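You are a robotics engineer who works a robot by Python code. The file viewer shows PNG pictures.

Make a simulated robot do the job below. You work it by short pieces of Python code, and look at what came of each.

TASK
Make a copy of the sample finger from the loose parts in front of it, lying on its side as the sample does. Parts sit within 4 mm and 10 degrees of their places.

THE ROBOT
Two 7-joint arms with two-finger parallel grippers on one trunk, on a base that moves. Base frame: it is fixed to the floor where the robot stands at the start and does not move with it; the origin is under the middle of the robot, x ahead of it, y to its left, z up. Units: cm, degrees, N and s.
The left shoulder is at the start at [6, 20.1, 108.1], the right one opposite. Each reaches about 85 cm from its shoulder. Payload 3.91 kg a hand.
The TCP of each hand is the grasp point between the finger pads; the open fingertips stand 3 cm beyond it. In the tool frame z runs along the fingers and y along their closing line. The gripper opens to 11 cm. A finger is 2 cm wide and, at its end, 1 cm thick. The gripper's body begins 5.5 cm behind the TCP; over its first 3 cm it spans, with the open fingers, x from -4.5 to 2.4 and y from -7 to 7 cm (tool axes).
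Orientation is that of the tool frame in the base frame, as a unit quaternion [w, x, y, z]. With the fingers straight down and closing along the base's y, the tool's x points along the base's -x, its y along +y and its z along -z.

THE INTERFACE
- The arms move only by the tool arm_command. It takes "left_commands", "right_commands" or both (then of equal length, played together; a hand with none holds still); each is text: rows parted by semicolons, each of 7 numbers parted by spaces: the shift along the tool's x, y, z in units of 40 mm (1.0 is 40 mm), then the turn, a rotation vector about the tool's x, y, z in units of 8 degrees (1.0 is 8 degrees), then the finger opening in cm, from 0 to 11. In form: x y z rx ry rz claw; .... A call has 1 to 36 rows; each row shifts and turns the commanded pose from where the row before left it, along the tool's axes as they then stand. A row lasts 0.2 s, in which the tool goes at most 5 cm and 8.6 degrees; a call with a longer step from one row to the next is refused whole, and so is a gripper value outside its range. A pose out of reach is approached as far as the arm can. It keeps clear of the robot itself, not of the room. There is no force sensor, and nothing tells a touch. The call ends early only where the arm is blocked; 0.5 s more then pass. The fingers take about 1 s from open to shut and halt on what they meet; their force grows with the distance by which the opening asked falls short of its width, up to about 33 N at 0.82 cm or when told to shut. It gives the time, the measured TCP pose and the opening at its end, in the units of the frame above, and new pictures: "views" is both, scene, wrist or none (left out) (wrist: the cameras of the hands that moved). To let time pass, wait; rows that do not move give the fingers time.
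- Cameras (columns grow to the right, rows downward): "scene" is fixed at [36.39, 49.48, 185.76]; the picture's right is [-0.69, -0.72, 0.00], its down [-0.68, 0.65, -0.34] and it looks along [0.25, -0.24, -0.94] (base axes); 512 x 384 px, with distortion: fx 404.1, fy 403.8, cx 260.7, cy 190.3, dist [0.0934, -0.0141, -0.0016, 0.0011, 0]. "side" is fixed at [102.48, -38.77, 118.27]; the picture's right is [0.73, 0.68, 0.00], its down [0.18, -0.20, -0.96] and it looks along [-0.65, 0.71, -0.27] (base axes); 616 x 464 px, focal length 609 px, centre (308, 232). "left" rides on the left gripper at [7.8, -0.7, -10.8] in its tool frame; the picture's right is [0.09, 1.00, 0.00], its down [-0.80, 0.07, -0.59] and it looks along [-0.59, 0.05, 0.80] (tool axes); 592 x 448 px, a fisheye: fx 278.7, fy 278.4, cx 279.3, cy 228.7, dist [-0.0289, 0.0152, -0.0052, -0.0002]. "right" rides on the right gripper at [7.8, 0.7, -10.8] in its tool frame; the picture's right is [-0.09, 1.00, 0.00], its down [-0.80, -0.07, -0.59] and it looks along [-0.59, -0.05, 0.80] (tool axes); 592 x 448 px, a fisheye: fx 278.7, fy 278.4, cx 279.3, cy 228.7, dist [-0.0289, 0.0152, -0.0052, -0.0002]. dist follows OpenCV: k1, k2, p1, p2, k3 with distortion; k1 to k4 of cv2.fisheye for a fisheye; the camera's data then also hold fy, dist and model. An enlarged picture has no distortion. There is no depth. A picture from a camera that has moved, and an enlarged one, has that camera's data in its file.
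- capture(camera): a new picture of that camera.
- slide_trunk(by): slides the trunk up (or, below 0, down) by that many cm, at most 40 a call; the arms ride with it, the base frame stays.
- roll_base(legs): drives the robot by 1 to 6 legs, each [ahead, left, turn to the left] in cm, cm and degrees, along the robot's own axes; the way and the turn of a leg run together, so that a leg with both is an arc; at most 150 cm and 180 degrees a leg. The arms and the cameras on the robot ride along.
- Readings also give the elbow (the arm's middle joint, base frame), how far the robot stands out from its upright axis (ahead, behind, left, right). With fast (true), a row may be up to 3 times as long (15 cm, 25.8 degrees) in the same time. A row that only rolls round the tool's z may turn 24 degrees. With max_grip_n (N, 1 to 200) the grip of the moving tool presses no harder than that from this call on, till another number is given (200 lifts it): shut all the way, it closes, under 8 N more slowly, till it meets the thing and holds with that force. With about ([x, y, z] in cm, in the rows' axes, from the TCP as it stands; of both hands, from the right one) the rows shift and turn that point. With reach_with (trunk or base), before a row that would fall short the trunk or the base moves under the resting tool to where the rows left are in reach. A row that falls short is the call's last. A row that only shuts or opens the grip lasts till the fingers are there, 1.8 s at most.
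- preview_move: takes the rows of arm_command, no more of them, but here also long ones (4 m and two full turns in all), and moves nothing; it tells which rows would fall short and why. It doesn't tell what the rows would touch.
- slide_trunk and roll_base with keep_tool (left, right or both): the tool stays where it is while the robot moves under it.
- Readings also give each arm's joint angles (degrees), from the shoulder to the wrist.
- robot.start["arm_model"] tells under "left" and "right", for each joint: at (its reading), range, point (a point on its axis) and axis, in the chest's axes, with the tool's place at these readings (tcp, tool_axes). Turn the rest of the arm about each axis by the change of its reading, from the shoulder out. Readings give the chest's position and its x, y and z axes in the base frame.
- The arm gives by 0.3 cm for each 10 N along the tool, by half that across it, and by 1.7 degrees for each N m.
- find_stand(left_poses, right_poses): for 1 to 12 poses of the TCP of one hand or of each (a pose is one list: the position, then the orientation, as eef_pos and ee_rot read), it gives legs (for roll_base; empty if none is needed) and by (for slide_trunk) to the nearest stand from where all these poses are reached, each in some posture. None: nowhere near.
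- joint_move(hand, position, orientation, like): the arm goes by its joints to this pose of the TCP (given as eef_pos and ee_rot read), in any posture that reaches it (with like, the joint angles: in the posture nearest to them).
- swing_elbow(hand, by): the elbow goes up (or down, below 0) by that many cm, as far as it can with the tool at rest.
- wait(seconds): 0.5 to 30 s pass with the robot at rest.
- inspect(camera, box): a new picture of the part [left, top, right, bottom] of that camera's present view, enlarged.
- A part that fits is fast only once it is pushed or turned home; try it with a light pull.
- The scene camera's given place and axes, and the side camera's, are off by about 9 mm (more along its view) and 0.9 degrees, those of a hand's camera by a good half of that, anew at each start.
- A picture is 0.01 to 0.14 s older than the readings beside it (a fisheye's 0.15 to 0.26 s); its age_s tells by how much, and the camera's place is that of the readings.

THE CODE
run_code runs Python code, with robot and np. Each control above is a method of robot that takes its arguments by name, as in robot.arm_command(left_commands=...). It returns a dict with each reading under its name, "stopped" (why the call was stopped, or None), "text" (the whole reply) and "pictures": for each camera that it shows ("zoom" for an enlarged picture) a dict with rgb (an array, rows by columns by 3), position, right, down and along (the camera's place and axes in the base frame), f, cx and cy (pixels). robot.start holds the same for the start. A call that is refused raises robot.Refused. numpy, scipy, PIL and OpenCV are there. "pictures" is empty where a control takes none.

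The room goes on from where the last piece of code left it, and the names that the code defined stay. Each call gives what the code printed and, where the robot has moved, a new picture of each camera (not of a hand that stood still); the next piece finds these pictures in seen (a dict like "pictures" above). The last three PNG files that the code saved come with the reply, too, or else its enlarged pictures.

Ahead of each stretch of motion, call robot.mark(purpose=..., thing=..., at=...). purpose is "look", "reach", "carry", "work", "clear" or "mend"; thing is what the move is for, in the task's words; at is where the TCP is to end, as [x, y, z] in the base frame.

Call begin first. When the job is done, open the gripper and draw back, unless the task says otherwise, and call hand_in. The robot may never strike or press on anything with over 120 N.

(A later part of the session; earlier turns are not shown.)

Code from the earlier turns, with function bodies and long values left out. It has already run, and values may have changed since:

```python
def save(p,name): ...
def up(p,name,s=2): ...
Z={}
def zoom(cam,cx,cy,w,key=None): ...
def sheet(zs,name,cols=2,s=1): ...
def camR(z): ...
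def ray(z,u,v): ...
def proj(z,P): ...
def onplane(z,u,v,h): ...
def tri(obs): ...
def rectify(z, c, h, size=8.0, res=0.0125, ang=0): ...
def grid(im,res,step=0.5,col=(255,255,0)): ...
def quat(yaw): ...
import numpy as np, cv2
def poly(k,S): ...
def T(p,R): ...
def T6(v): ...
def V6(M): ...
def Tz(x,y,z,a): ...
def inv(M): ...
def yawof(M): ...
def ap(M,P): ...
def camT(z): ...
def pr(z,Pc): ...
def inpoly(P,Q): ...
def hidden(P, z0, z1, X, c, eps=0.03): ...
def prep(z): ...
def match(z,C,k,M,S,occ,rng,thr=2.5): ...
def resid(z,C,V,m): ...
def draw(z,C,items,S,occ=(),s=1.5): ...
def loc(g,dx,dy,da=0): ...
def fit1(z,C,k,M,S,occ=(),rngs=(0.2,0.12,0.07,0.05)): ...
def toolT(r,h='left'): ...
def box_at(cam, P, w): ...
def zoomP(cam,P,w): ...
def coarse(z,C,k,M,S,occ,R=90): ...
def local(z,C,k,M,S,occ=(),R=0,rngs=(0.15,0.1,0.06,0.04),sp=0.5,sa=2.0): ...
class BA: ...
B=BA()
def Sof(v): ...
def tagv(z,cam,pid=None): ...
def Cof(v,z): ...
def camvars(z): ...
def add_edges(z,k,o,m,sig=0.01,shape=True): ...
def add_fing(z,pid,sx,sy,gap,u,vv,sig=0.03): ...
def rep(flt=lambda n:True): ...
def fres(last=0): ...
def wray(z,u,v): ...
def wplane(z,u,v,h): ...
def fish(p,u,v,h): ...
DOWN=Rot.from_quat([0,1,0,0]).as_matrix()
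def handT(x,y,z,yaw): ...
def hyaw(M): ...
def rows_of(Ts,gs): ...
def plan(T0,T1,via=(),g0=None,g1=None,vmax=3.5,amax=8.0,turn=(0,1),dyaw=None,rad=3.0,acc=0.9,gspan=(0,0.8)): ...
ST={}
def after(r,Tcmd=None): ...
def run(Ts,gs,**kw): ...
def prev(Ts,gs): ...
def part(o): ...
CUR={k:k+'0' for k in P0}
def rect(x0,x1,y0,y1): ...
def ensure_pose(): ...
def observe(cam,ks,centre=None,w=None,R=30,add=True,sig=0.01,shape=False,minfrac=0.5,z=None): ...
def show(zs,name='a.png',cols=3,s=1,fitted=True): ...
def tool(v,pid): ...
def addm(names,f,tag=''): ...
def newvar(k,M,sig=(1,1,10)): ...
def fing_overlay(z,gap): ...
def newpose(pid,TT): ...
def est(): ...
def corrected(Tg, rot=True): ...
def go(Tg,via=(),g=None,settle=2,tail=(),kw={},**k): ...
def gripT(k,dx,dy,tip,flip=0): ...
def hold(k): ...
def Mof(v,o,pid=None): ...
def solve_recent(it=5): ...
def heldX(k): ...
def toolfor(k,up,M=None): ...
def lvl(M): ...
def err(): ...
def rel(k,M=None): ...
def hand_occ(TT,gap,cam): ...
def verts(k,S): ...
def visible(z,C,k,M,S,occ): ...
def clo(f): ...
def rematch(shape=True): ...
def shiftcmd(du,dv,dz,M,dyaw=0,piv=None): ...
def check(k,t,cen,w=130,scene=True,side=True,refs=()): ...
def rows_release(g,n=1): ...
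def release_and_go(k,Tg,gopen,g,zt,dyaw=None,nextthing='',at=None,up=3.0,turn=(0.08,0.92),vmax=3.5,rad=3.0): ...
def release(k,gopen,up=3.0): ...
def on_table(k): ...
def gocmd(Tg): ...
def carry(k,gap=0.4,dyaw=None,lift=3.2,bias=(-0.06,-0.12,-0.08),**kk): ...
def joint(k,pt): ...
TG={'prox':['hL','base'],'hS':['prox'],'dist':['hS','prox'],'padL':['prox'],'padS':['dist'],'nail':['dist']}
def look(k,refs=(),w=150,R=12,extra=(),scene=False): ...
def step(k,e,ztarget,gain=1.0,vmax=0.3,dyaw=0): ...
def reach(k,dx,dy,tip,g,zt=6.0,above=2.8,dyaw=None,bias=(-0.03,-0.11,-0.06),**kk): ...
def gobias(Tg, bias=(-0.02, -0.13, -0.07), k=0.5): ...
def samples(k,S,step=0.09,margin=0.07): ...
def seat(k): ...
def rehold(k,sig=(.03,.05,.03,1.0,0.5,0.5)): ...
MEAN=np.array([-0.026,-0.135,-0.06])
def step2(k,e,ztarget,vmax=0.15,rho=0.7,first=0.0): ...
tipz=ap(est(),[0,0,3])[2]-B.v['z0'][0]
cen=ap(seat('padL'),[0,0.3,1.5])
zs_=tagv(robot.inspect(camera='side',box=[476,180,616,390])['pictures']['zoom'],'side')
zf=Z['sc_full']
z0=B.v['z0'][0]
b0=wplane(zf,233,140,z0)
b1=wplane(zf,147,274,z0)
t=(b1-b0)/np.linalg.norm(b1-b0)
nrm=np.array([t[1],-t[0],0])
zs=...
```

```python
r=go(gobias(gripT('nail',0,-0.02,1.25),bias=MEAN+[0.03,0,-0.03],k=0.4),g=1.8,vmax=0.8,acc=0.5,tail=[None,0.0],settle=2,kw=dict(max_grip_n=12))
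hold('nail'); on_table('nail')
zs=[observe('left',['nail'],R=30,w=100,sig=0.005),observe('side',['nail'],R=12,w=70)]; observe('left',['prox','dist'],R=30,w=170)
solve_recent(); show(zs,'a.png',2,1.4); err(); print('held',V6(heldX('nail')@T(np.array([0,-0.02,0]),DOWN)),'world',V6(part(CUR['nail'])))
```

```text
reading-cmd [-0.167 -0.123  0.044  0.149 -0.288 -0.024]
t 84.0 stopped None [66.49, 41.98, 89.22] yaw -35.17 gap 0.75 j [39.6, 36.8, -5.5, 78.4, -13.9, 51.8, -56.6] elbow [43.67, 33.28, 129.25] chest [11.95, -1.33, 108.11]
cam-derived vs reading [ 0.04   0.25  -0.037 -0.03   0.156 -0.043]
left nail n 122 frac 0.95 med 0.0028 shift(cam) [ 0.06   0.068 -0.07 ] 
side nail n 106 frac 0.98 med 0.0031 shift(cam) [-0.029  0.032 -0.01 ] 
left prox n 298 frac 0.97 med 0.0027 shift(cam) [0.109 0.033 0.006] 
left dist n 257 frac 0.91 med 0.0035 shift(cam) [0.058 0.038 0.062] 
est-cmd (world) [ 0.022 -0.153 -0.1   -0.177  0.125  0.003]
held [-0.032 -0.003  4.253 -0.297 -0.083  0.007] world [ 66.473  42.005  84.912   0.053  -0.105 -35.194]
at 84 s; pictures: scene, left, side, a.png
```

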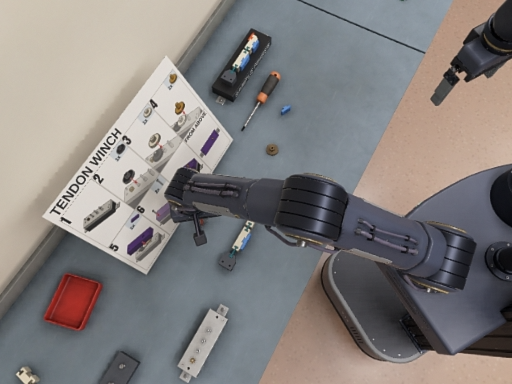

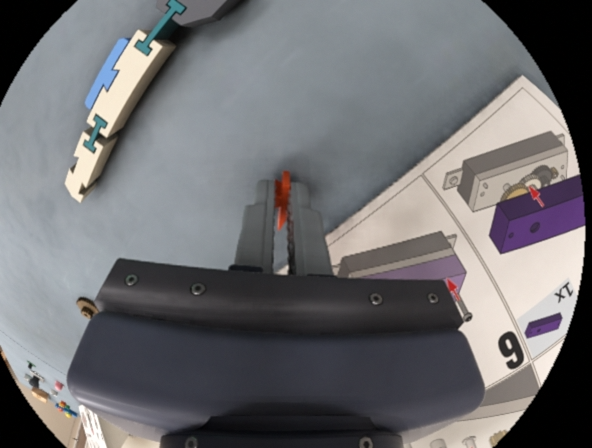

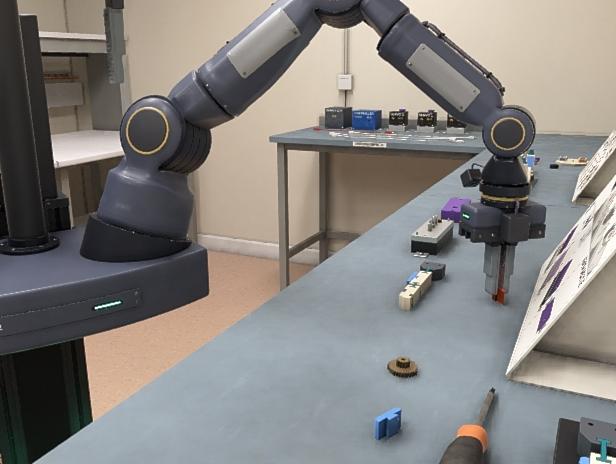

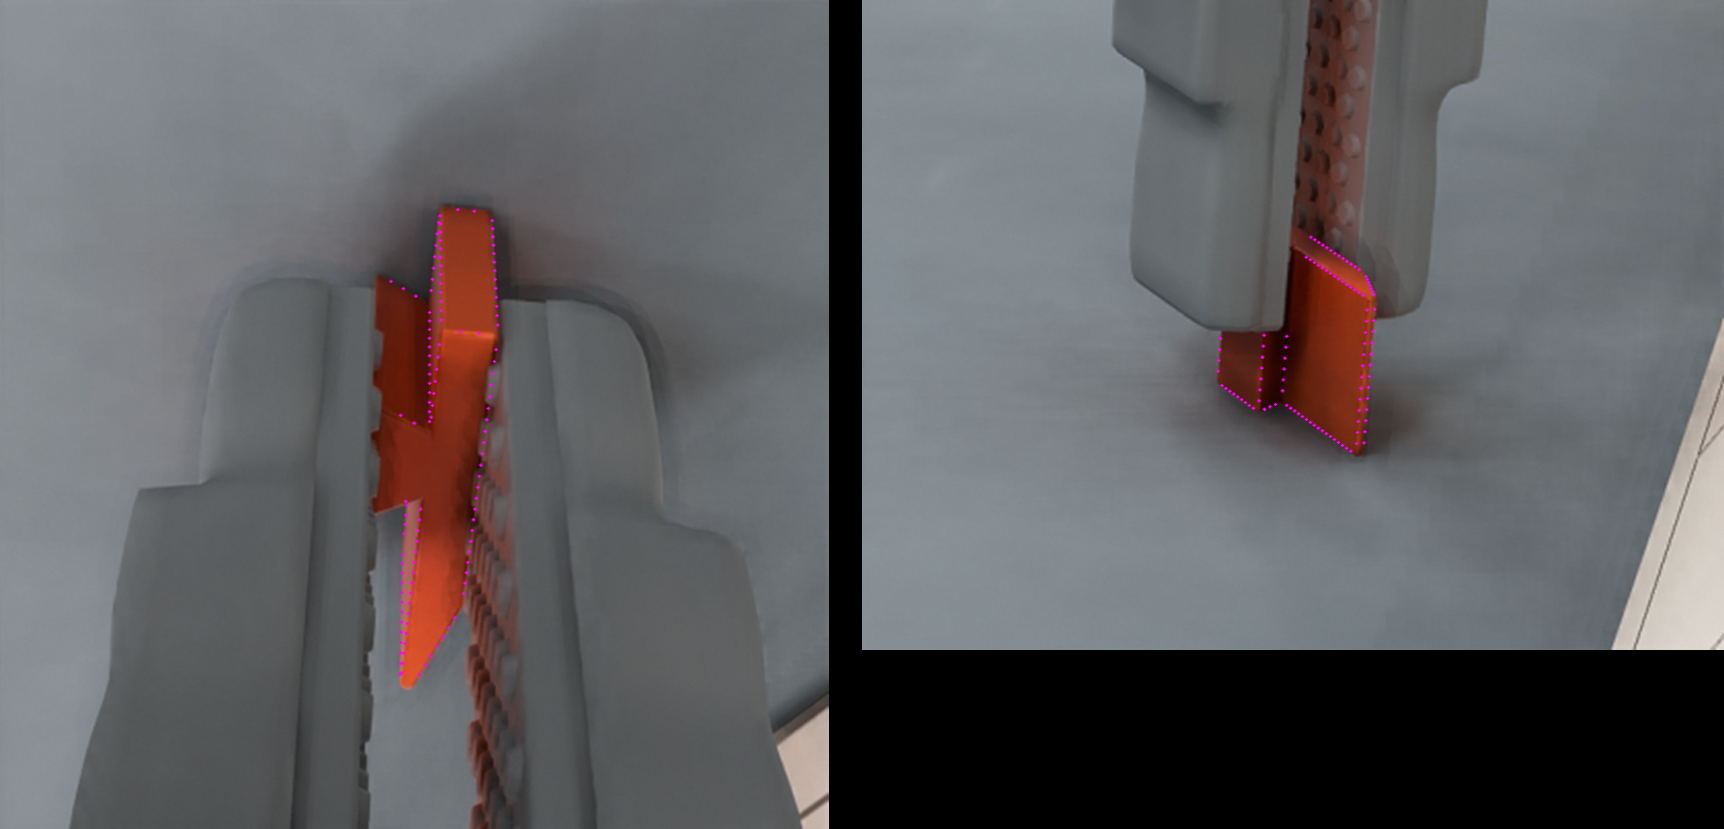

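```python
r=carry('nail',gap=0.22,bias=MEAN,lift=2.2,rad=1.8)
rehold('nail',(.02,.02,.02,0.5,0.5,0.3))
TG['nail']=['dist']
e=look('nail',refs=['prox'],R=25,w=150,scene=True,extra=['hS','prox'])
```

```text
reading-cmd [-0.031  0.025  0.093  0.185 -0.136  0.13 ]
t 86.5 stopped None [59.03, 31.33, 91.33] yaw -72.75 gap 0.75 j [33.9, 22.6, 0.2, 106.2, -25.0, 42.5, -74.3] elbow [37.59, 30.72, 135.31] chest [11.93, -1.35, 108.11]
cam-derived vs reading [-0.25  -0.014 -0.02  -0.131  0.198 -0.086]
left nail n 115 frac 0.89 med 0.0098 shift(cam) [-0.015  0.039 -0.186] 
left dist n 227 frac 0.96 med 0.0044 shift(cam) [-0.002  0.096  0.024] 
left hS n 43 frac 0.81 med 0.0071 shift(cam) [-0.007  0.174 -0.226] 
left prox n 43 frac 0.96 med 0.0023 shift(cam) [-0.004  0.172 -0.134] 
side nail n 93 frac 0.89 med 0.0031 shift(cam) [ 0.135 -0.032  0.278] 
side dist n 190 frac 0.99 med 0.0044 shift(cam) [ 0.019 -0.006  0.04 ] 
side hS hidden
side prox n 147 frac 1.00 med 0.0017 shift(cam) [ 0.019 -0.005  0.064] 
scene nail n 53 frac 0.95 med 0.0037 shift(cam) [-0.097  0.123 -0.021] 
scene dist n 192 frac 0.93 med 0.0039 shift(cam) [-0.008 -0.008  0.017] 
scene hS n 34 frac 0.89 med 0.0080 shift(cam) [-0.019  0.026 -0.004] 
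scene prox hidden
left prox n 261 frac 0.92 med 0.0046 shift(cam) [-0.037  0.091  0.038] 
left nail n 97 frac 0.92 med 0.0099 shift(cam) [ 0.002  0.054 -0.201] 
left dist n 83 frac 1.00 med 0.0023 shift(cam) [ 0.019  0.009 -0.085] 
est-cmd (world) [-0.021 -0.161 -0.135 -0.244  0.544 -0.005]
nail vs seat [ 0.005 -0.015  2.145  0.917  0.625  0.717]
joint offset (u,v,z) [ 0.008 -0.015  2.142]
at 87 s; pictures: scene, left, side, a.png
```

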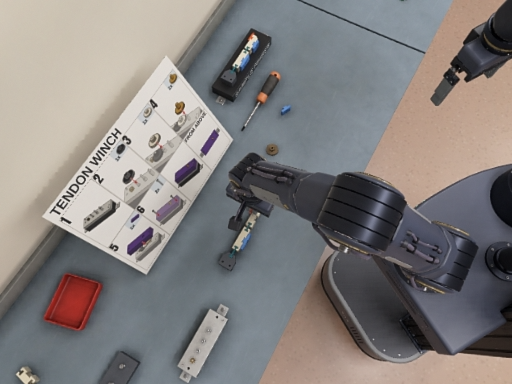

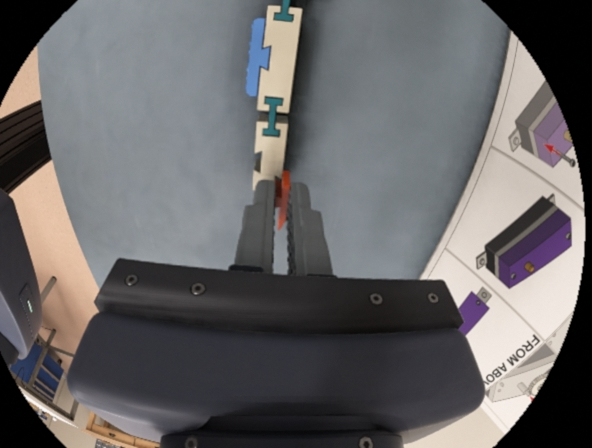

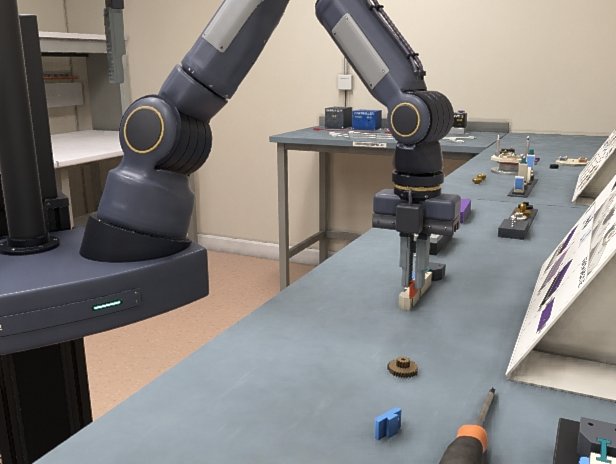

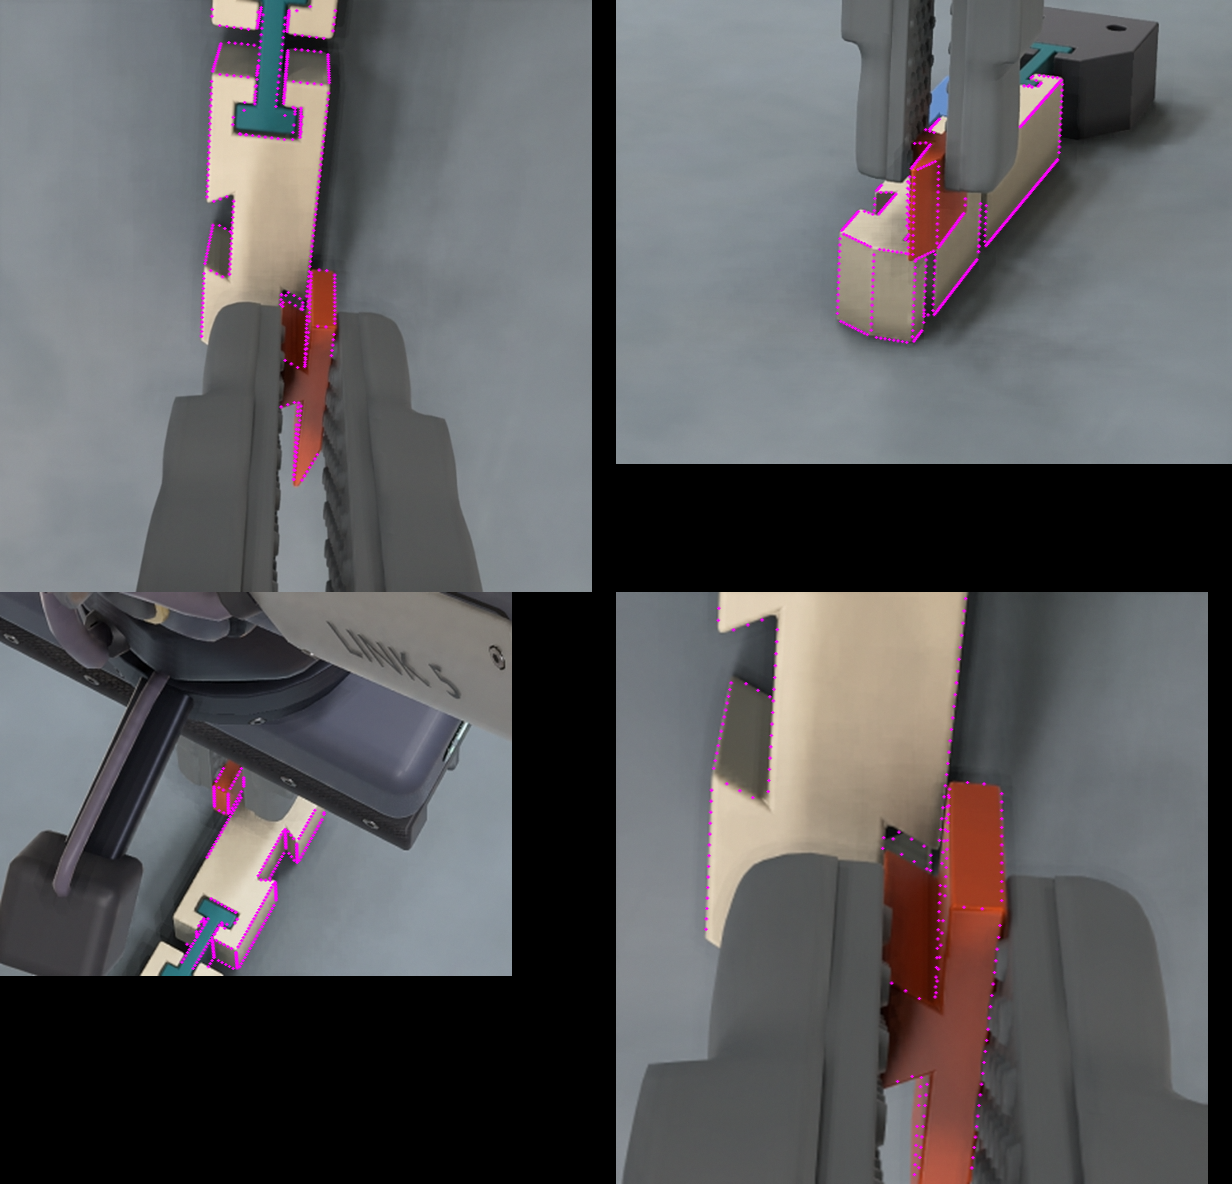

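```python
r=step2('nail',e,1.6,vmax=0.1,first=-0.05)
rehold('nail',(.03,.03,.03,1.0,1.0,0.5)); newvar('dist',part(CUR['dist']),(0.08,0.08,1.5)); newvar('hS',part(CUR['hS']),(0.08,0.08,2))
e=look('nail',refs=['prox'],w=150,extra=['hS','prox'],scene=True); print('in hand change',B.v[CUR['nail']])
```

```text
dev [ 0.027 -0.003 -0.075] shift [0.011 0.013] -0.5943365411056023
reading-cmd [-0.097 -0.076 -0.002  0.185 -0.136  0.13 ]
t 88.6 stopped None [58.97, 31.23, 90.83] yaw -72.75 gap 0.75 j [33.9, 23.4, 0.0, 106.3, -25.3, 41.7, -74.1] elbow [37.91, 30.5, 134.98] chest [11.93, -1.35, 108.11]
cam-derived vs reading [-0.095  0.098  0.023 -0.007  0.063 -0.135]
left nail n 108 frac 0.86 med 0.0083 shift(cam) [-0.003  0.039 -0.153] 
left dist n 231 frac 0.96 med 0.0050 shift(cam) [-0.015  0.094 -0.005] 
left hS n 40 frac 0.61 med 0.0052 shift(cam) [ 0.071  0.693 -1.802] 
left prox hidden
side nail n 92 frac 0.88 med 0.0046 shift(cam) [0.123 0.033 0.256] 
side dist n 142 frac 0.90 med 0.0042 shift(cam) [ 0.029 -0.009  0.044] 
side hS hidden
side prox n 139 frac 0.99 med 0.0020 shift(cam) [ 0.008 -0.003  0.018] 
scene nail n 39 frac 0.93 med 0.0063 shift(cam) [-0.074  0.004  0.033] 
scene dist n 188 frac 0.93 med 0.0040 shift(cam) [ 0.004 -0.042 -0.047] 
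scene hS n 34 frac 0.87 med 0.0097 shift(cam) [ 0.014 -0.029  0.005] 
scene prox hidden
left prox n 244 frac 0.93 med 0.0049 shift(cam) [-0.047  0.068  0.017] 
left nail n 104 frac 0.94 med 0.0102 shift(cam) [ 0.003 -0.006  0.024] 
left dist n 77 frac 0.99 med 0.0026 shift(cam) [ 0.015  0.003 -0.088] 
est-cmd (world) [-0.023 -0.117 -0.103 -0.292  0.445  0.099]
nail vs seat [-0.044  0.013  1.605  1.449  1.194  0.837]
joint offset (u,v,z) [-0.041  0.013  1.6  ]
in hand change [-0.013  0.013  0.022  0.455  0.643  0.153]
at 89 s; pictures: scene, left, side, a.png
```

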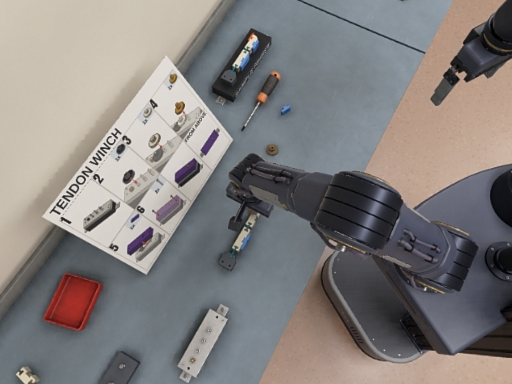

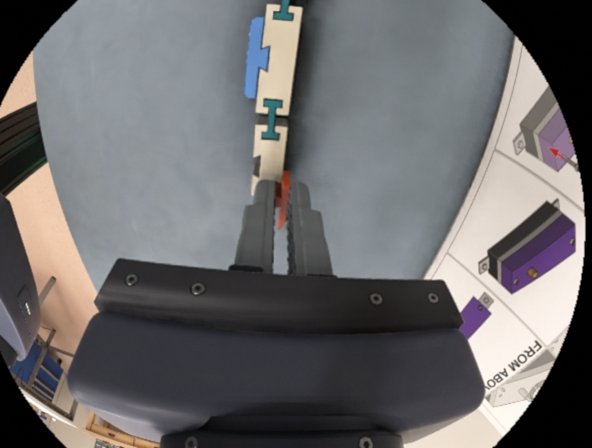

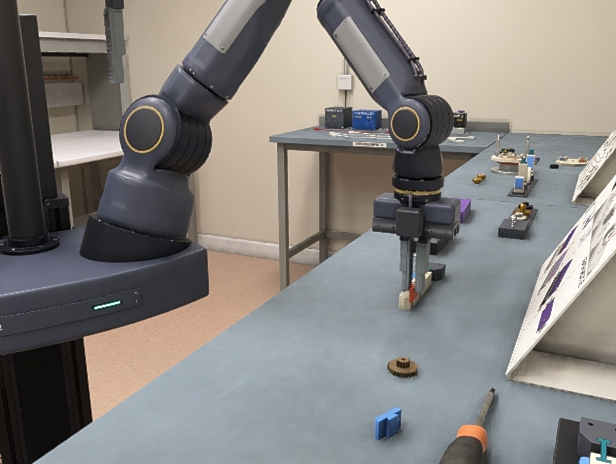

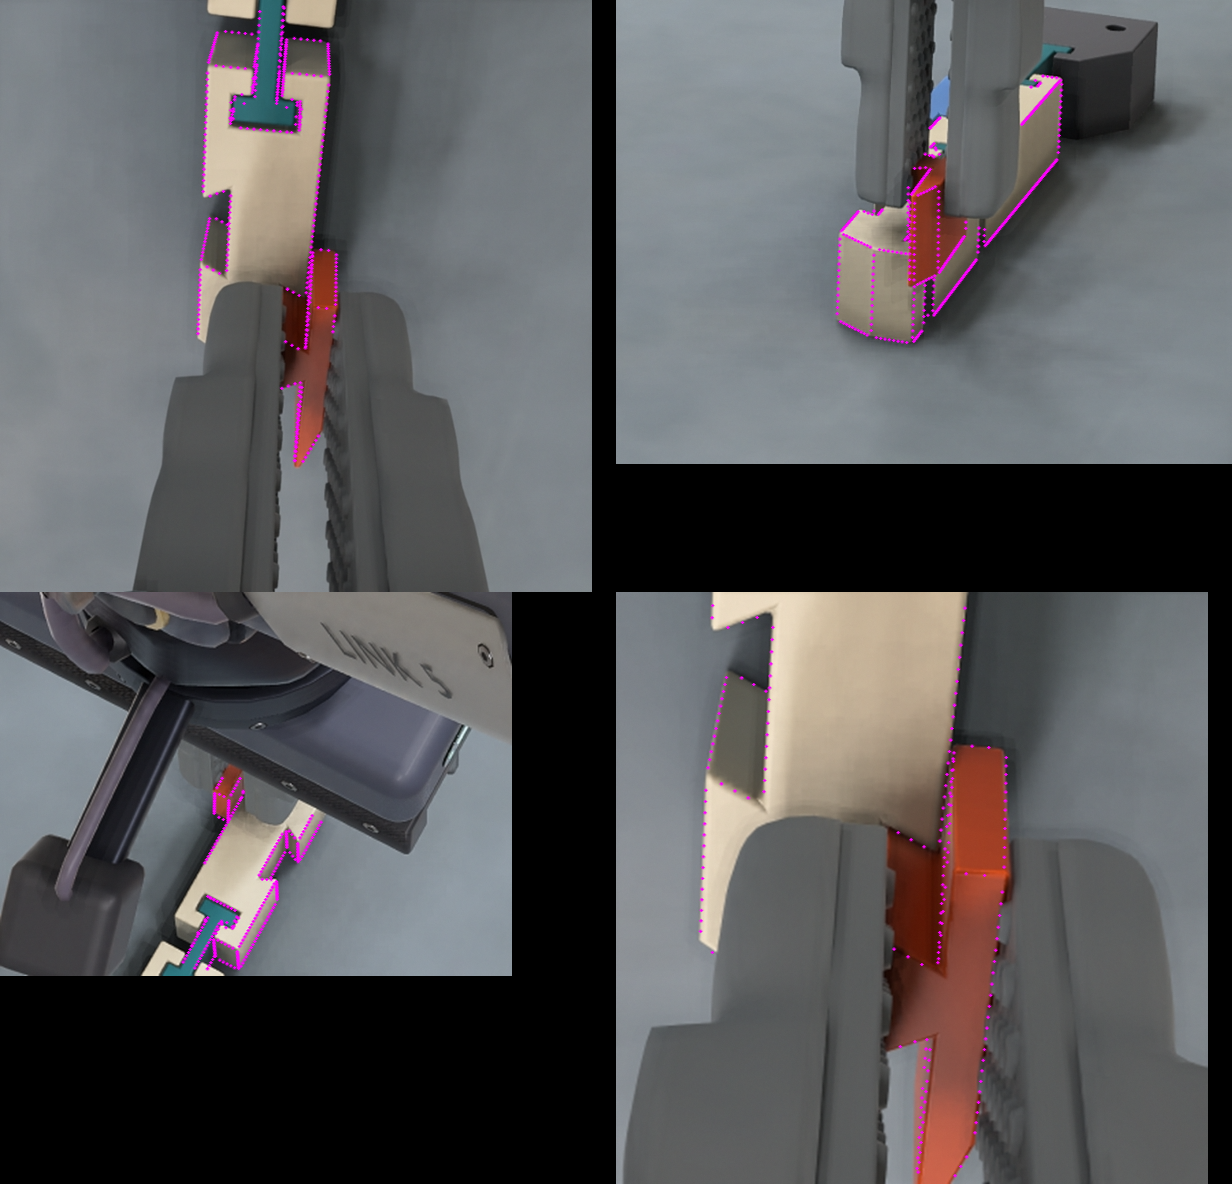

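```python
tipz=ap(est(),[0,0,3])[2]-B.v['z0'][0]; print('tip',tipz)
r=go(shiftcmd(0.015,0.0,-(tipz-1.95-0.16),seat('nail')),vmax=0.3,acc=0.3,settle=0)
robot.mark(purpose='clear',thing='nail',at=[float(x) for x in ST['cmd'][:3,3]])
r=run([ST['cmd']]*4,[2.4]*3)
newvar('nail',seat('nail'),(0.1,0.1,2))
for k in ['prox','hS','dist']: newvar(k,part(CUR[k]),(0.1,0.1,1.5))
cen=ap(seat('nail'),[-0.5,-0.3,1.5])
zs=[observe('left',['nail','dist','hS'],R=12,w=140,sig=0.005,centre=cen),observe('side',['nail','prox','hS','dist'],R=6,w=90,centre=cen)]; observe('left',['prox'],R=30)
solve_recent(); rel('nail'); 
sheet(zs,'a.png',2,1.4)
```

```text
tip 2.800873062902596
reading-cmd [ 0.029 -0.229  0.057  0.185 -0.136  0.13 ]
t 89.7 stopped None [58.79, 31.29, 90.08] yaw -72.75 gap 0.75 j [34.1, 24.2, -0.2, 106.4, -25.6, 40.6, -73.9] elbow [38.52, 30.55, 134.54] chest [11.93, -1.36, 108.11]
reading-cmd [ 0.017 -0.191  0.067  0.277 -0.204  0.13 ]
t 90.8 stopped None [58.83, 31.29, 90.07] yaw -72.75 gap 2.42 j [34.1, 24.3, -0.2, 106.3, -25.5, 40.8, -74.0] elbow [38.52, 30.55, 134.54] chest [11.93, -1.35, 108.11]
cam-derived vs reading [-0.182  0.22  -0.066 -0.124  0.147 -0.126]
left nail n 97 frac 0.88 med 0.0068 shift(cam) [-0.071  0.136 -0.899] 
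left dist n 249 frac 0.95 med 0.0050 shift(cam) [-0.055  0.066 -0.032] 
left hS n 46 frac 0.67 med 0.0046 shift(cam) [ 0.044  0.716 -2.052] 
side nail n 131 frac 0.79 med 0.0064 shift(cam) [-0.396 -0.297 -2.265] 
side prox n 100 frac 1.00 med 0.0014 shift(cam) [ 0.007 -0.009 -0.019] 
side hS n 48 frac 0.83 med 0.0053 shift(cam) [-0.01  -0.043 -0.055] 
side dist n 171 frac 0.99 med 0.0045 shift(cam) [ 0.009 -0.03   0.001] 
left prox n 256 frac 1.00 med 0.0053 shift(cam) [-0.085  0.124 -0.052] 
nail vs seat [ 0.012 -0.021  0.     0.     0.     0.584]
at 91 s; pictures: scene, left, side, a.png
```

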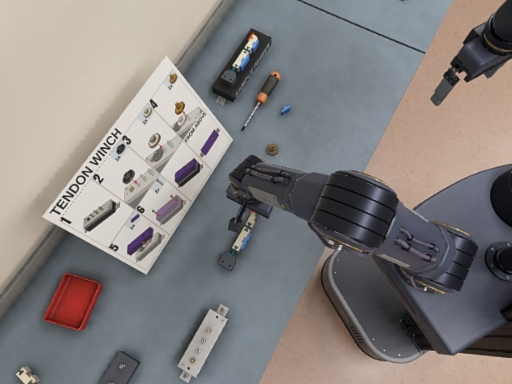

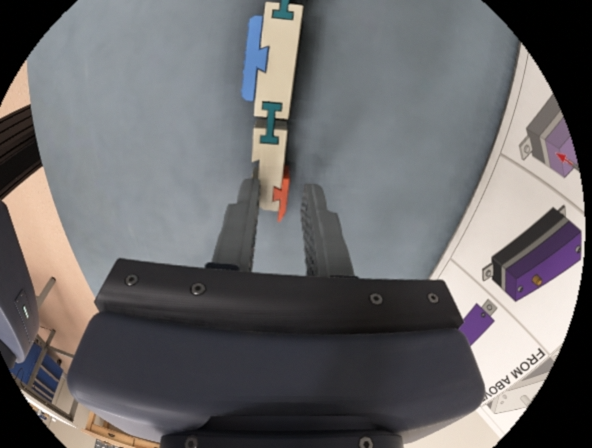

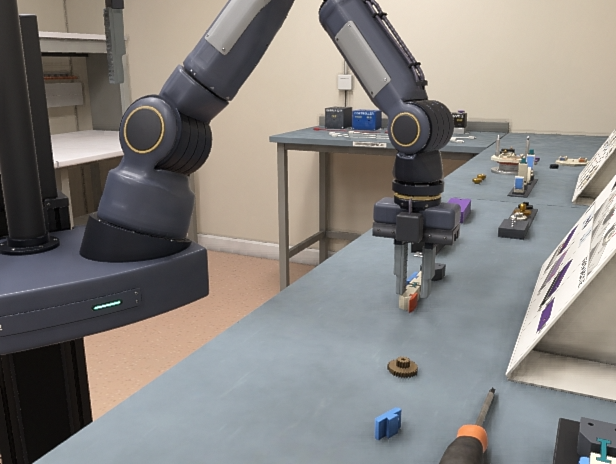

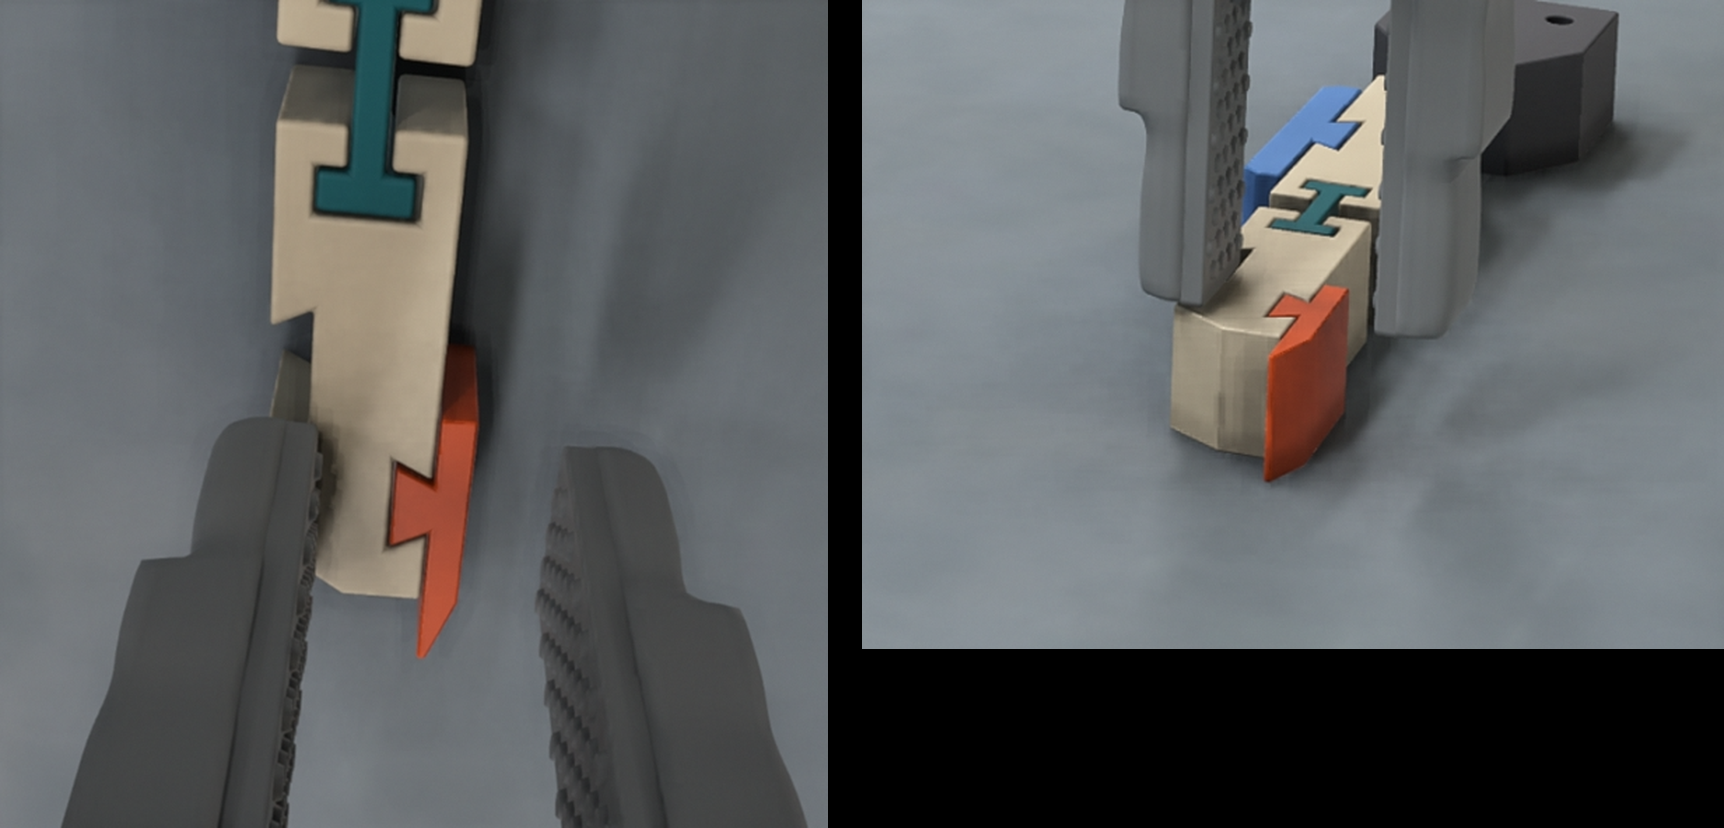

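```python
r=reach('padS',0,-0.11,1.25,2.6,zt=5.2,above=2.7,bias=MEAN,rad=2.0,turn=(0.1,0.9))
newvar('padS',part(CUR['padS']),(0.15,0.15,0.5))
zs=[observe('left',['padS'],R=50,w=110,sig=0.005),observe('side',['padS'],R=12,w=90),observe('side',['base','hL','prox','hS','dist','padL','nail'],R=8,w=110),observe('scene',['prox','hS','dist','hL','padL','base','nail'],R=8,w=100)]
solve_recent(); show(zs,'a.png',2); err(); print('grip err',V6(inv(est())@gripT('padS',0,-0.11,1.25)))
```

```text
reading-cmd [ 0.052 -0.206  0.045  0.143 -0.333  0.103]
t 94.1 stopped None [74.08, 3.95, 90.64] yaw -96.89 gap 2.53 j [4.6, 52.5, 8.5, 71.7, -30.9, 60.2, -64.9] elbow [51.24, 18.56, 127.02] chest [12.19, -1.51, 108.08]
cam-derived vs reading [-0.186  0.12  -0.008 -0.063  0.042 -0.182]
left padS n 119 frac 0.97 med 0.0080 shift(cam) [-0.177 -0.019  0.053] 
side padS n 138 frac 0.97 med 0.0063 shift(cam) [-0.011 -0.056 -0.14 ] 
side base hidden
side hL hidden
side prox hidden
side hS hidden
side dist hidden
side padL hidden
side nail hidden
scene prox n 243 frac 0.86 med 0.0058 shift(cam) [-0.003 -0.014  0.205] 
scene hS n 60 frac 0.35 med 0.0324 shift(cam) [ 0.135 -0.176 -1.566] REJECTED
scene dist n 265 frac 0.84 med 0.0076 shift(cam) [ 0.002 -0.058 -0.016] 
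scene hL n 80 frac 0.68 med 0.0098 shift(cam) [ 0.034 -0.058 -0.341] 
scene padL n 122 frac 0.81 med 0.0182 shift(cam) [ 0.278 -0.972 -6.813] 
scene base n 221 frac 0.79 med 0.0073 shift(cam) [-0.018  0.068  0.109] 
scene nail n 86 frac 0.48 med 0.0149 shift(cam) [ 0.08  -0.192 -3.792] REJECTED
est-cmd (world) [-0.044 -0.07  -0.035 -0.306  0.151  0.148]
grip err [-0.04   0.028  1.475 -0.112  0.323  0.842]
at 94 s; pictures: scene, left, side, a.png
```

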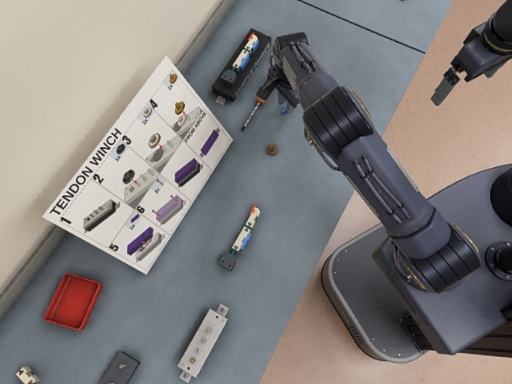

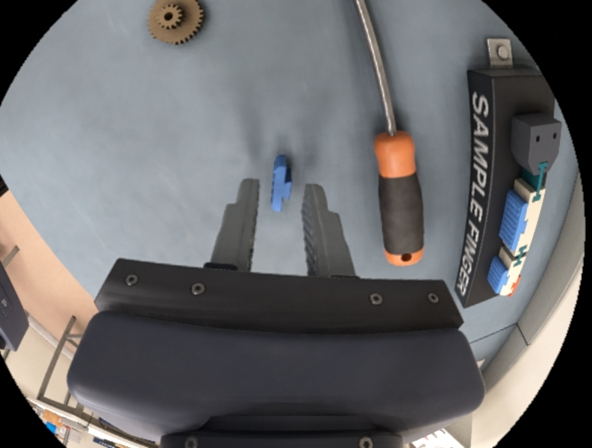

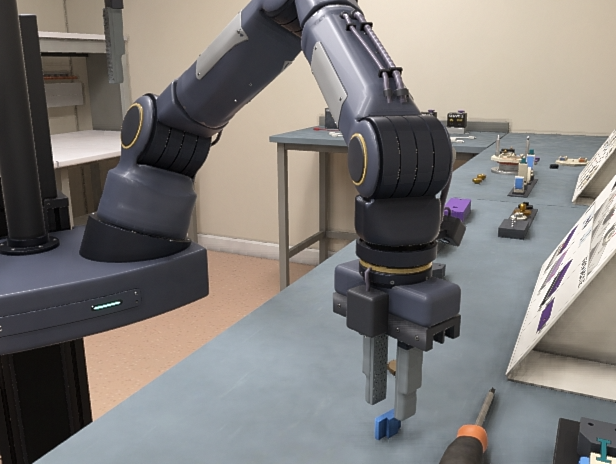

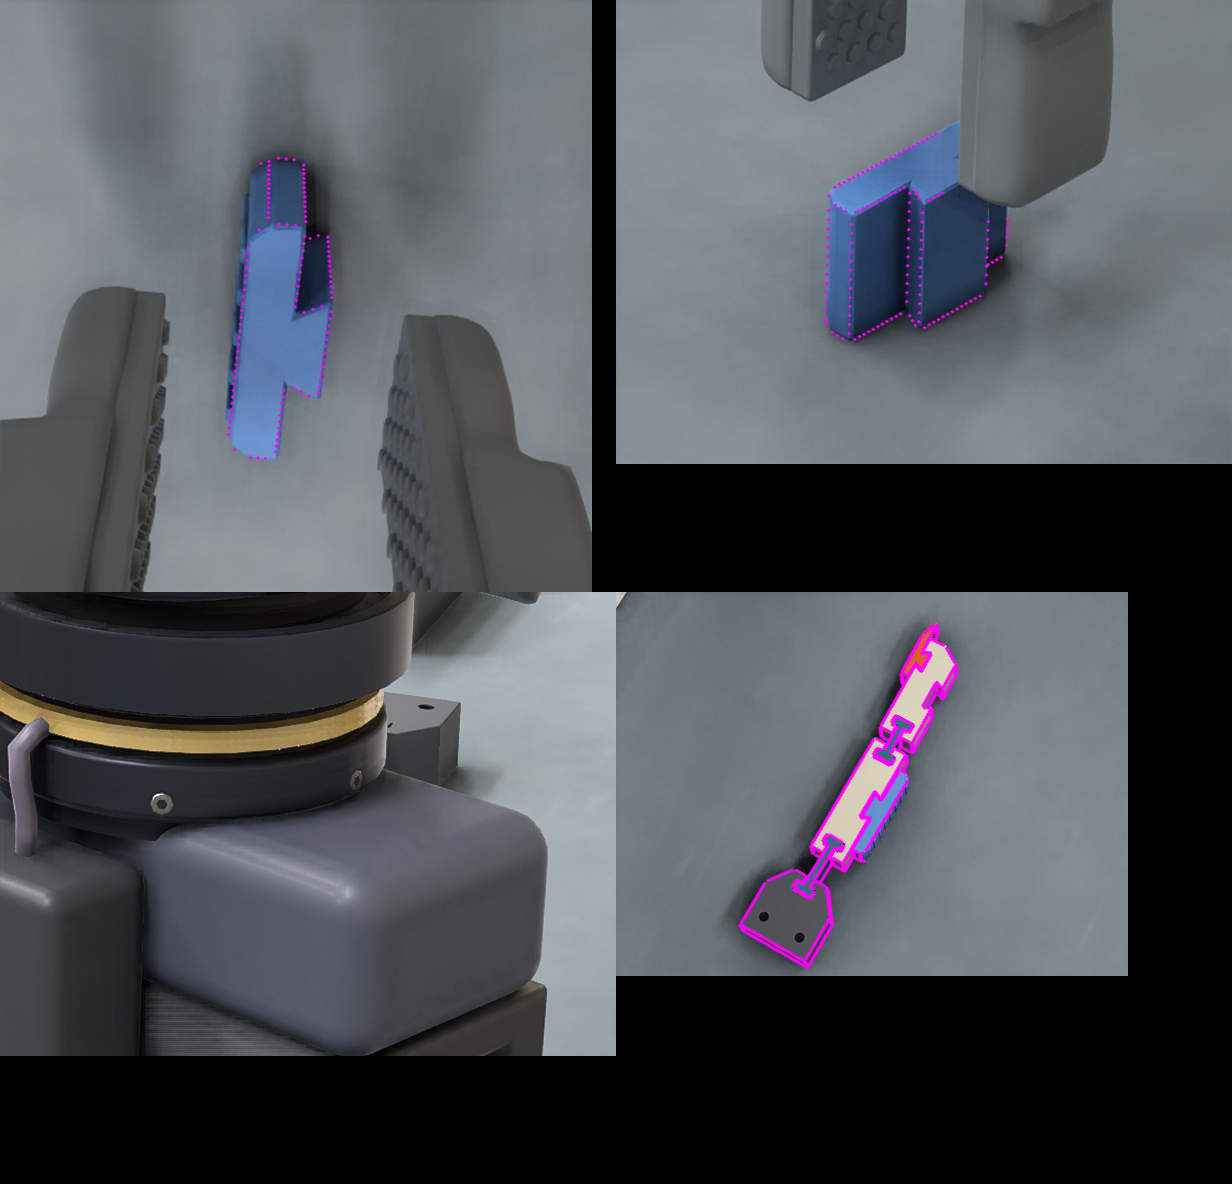

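```python
r=go(gobias(gripT('padS',0,-0.11,1.25),bias=MEAN,k=0.4),g=2.0,vmax=0.8,acc=0.5,tail=[None,0.0],settle=2,kw=dict(max_grip_n=12))
hold('padS'); on_table('padS')
zs=[observe('left',['padS'],R=30,w=100,sig=0.005),observe('side',['padS'],R=15,w=90)]
solve_recent(); show(zs,'a.png',2,1.4); err(); print('held',V6(heldX('padS')@T(np.array([0,-0.11,0]),DOWN)),'world',V6(part(CUR['padS'])))
```

```text
reading-cmd [-0.244 -0.076 -0.035  0.162 -0.011  0.056]
t 96.3 stopped None [74.18, 3.63, 89.26] yaw -97.54 gap 1.01 j [4.7, 54.0, 8.2, 71.4, -31.5, 59.1, -65.2] elbow [51.41, 18.07, 125.97] chest [12.19, -1.51, 108.08]
cam-derived vs reading [ 0.004  0.284 -0.007 -0.091  0.107  0.016]
left padS n 93 frac 0.98 med 0.0071 shift(cam) [0.055 0.117 0.166] 
side padS n 100 frac 0.84 med 0.0072 shift(cam) [-0.142 -0.191 -0.719] 
est-cmd (world) [ 0.038 -0.144  0.039  0.147  0.034 -0.009]
held [-0.058 -0.019  4.332 -0.211 -0.001  0.103] world [ 74.404   3.659  84.932   0.237  -0.03  -97.599]
at 96 s; pictures: scene, left, side, a.png
```

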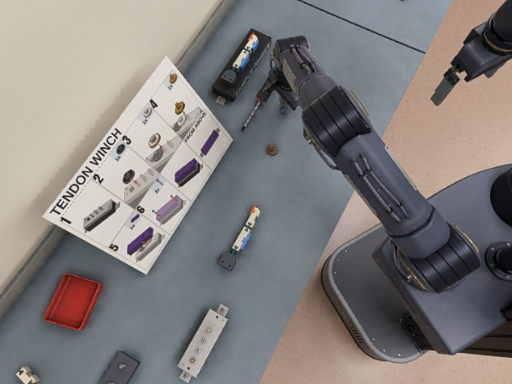

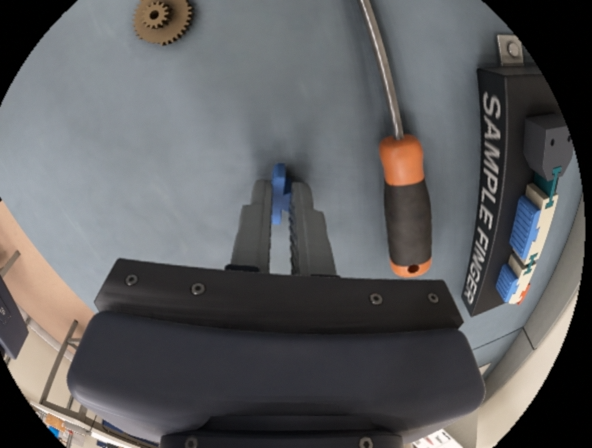

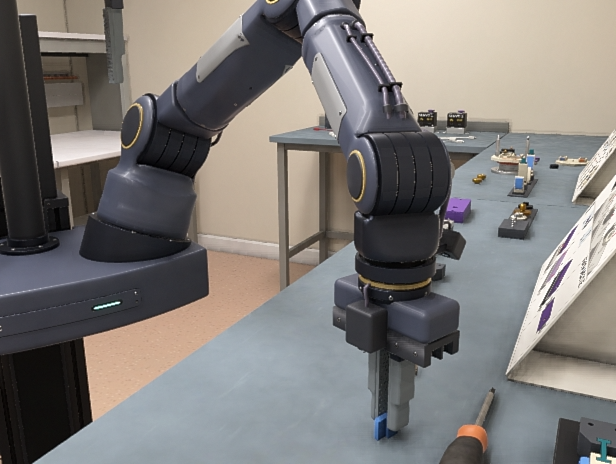

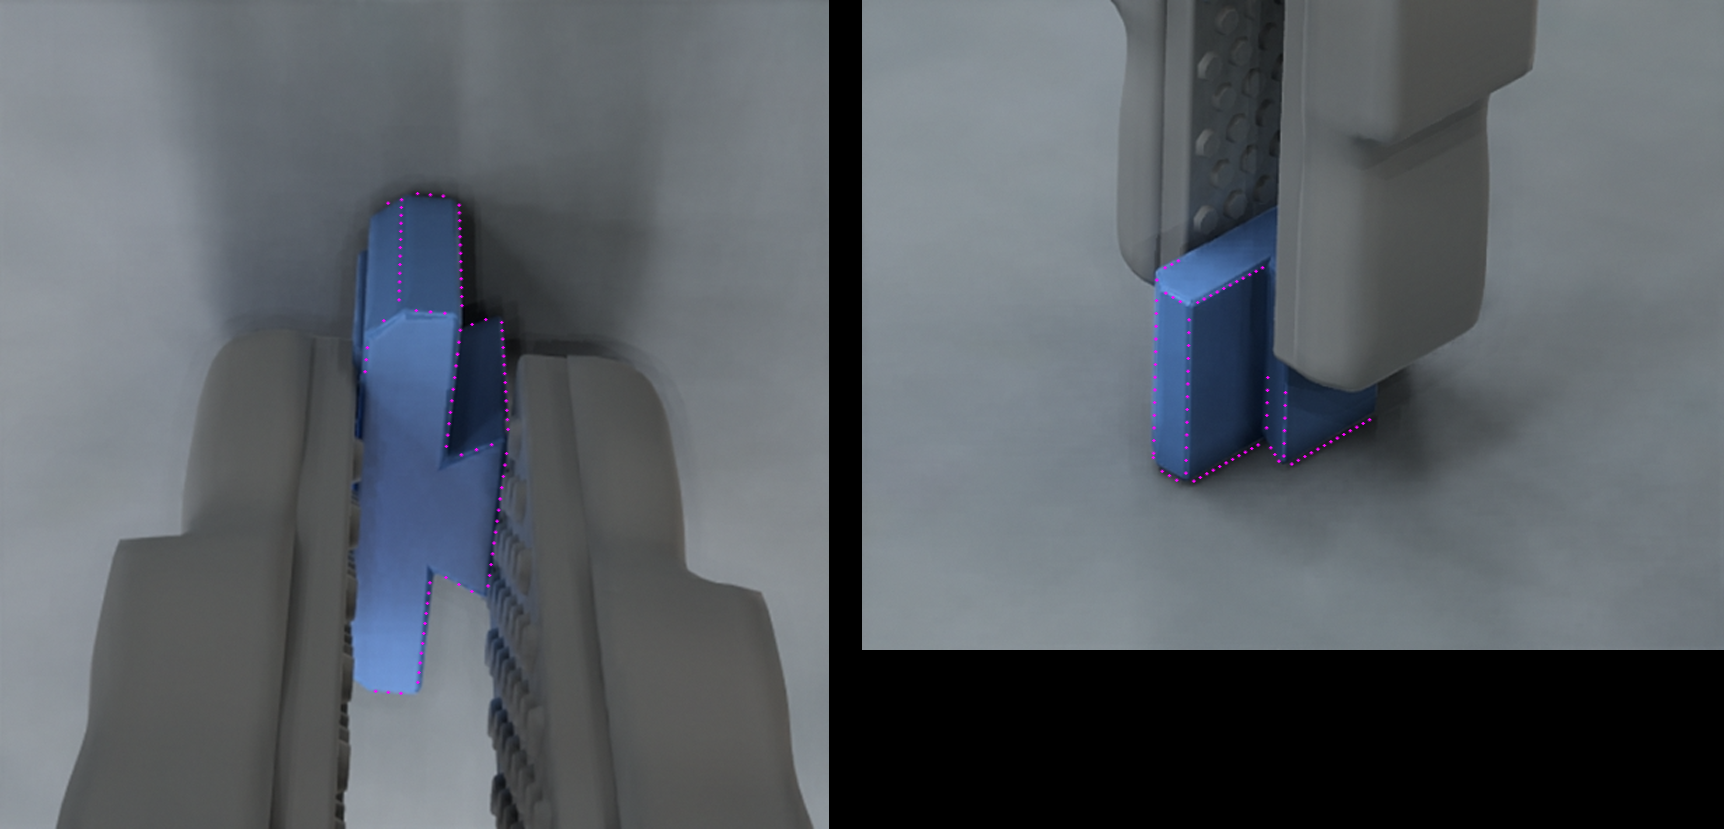

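```python
r=carry('padS',gap=0.24,bias=MEAN,lift=2.6,rad=2.0)
rehold('padS',(.02,.02,.02,0.5,0.5,0.3))
e=look('padS',refs=['prox','padL'],R=25,w=150,scene=True,extra=['hS','prox','nail'])
```

```text
reading-cmd [ 0.095 -0.266  0.092  0.185 -0.135 -0.097]
t 100.2 stopped None [56.4, 32.21, 91.43] yaw -72.18 gap 1.01 j [35.0, 19.6, -1.8, 110.3, -23.9, 40.5, -77.1] elbow [36.17, 30.61, 135.65] chest [12.0, -1.37, 108.02]
cam-derived vs reading [-0.174  0.113 -0.034  0.057  0.006 -0.014]
left padS n 94 frac 0.98 med 0.0060 shift(cam) [-0.01  -0.006  0.059] 
left dist n 162 frac 0.92 med 0.0056 shift(cam) [-0.067  0.152  0.046] 
left hS n 66 frac 0.76 med 0.0071 shift(cam) [-0.09   0.266 -0.408] 
left prox n 94 frac 0.95 med 0.0010 shift(cam) [-0.063  0.142  0.014] 
left nail n 23 frac 1.00 med 0.0020 shift(cam) [-0.049  0.162 -0.002] 
side padS n 111 frac 0.86 med 0.0076 shift(cam) [0.152 0.026 0.362] 
side dist n 204 frac 0.98 med 0.0046 shift(cam) [0.096 0.068 0.594] 
side hS n 46 frac 0.79 med 0.0055 shift(cam) [-0.031 -0.019 -0.067] 
side prox n 246 frac 0.99 med 0.0028 shift(cam) [0.033 0.009 0.176] 
side nail n 124 frac 0.75 med 0.0067 shift(cam) [-0.41  -0.289 -2.44 ] 
scene padS n 50 frac 0.85 med 0.0034 shift(cam) [-0.082  0.076 -0.052] 
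scene dist n 34 frac 0.89 med 0.0026 shift(cam) [ 0.014 -0.062  0.017] 
scene hS hidden
scene prox hidden
scene nail hidden
left prox n 251 frac 0.94 med 0.0021 shift(cam) [-0.064  0.151  0.004] 
left padL n 113 frac 0.97 med 0.0042 shift(cam) [-0.08   0.118  0.026] 
left padS n 65 frac 0.87 med 0.0032 shift(cam) [ 0.023 -0.007  0.075] 
left dist n 114 frac 0.98 med 0.0022 shift(cam) [-0.004 -0.015 -0.02 ] 
est-cmd (world) [-0.228 -0.013 -0.196 -0.24   0.241 -0.013]
padS vs seat [-0.179 -0.159  2.104  0.329 -0.894  0.196]
joint offset (u,v,z) [-0.18  -0.159  2.105]
at 100 s; pictures: scene, left, side, a.png
```

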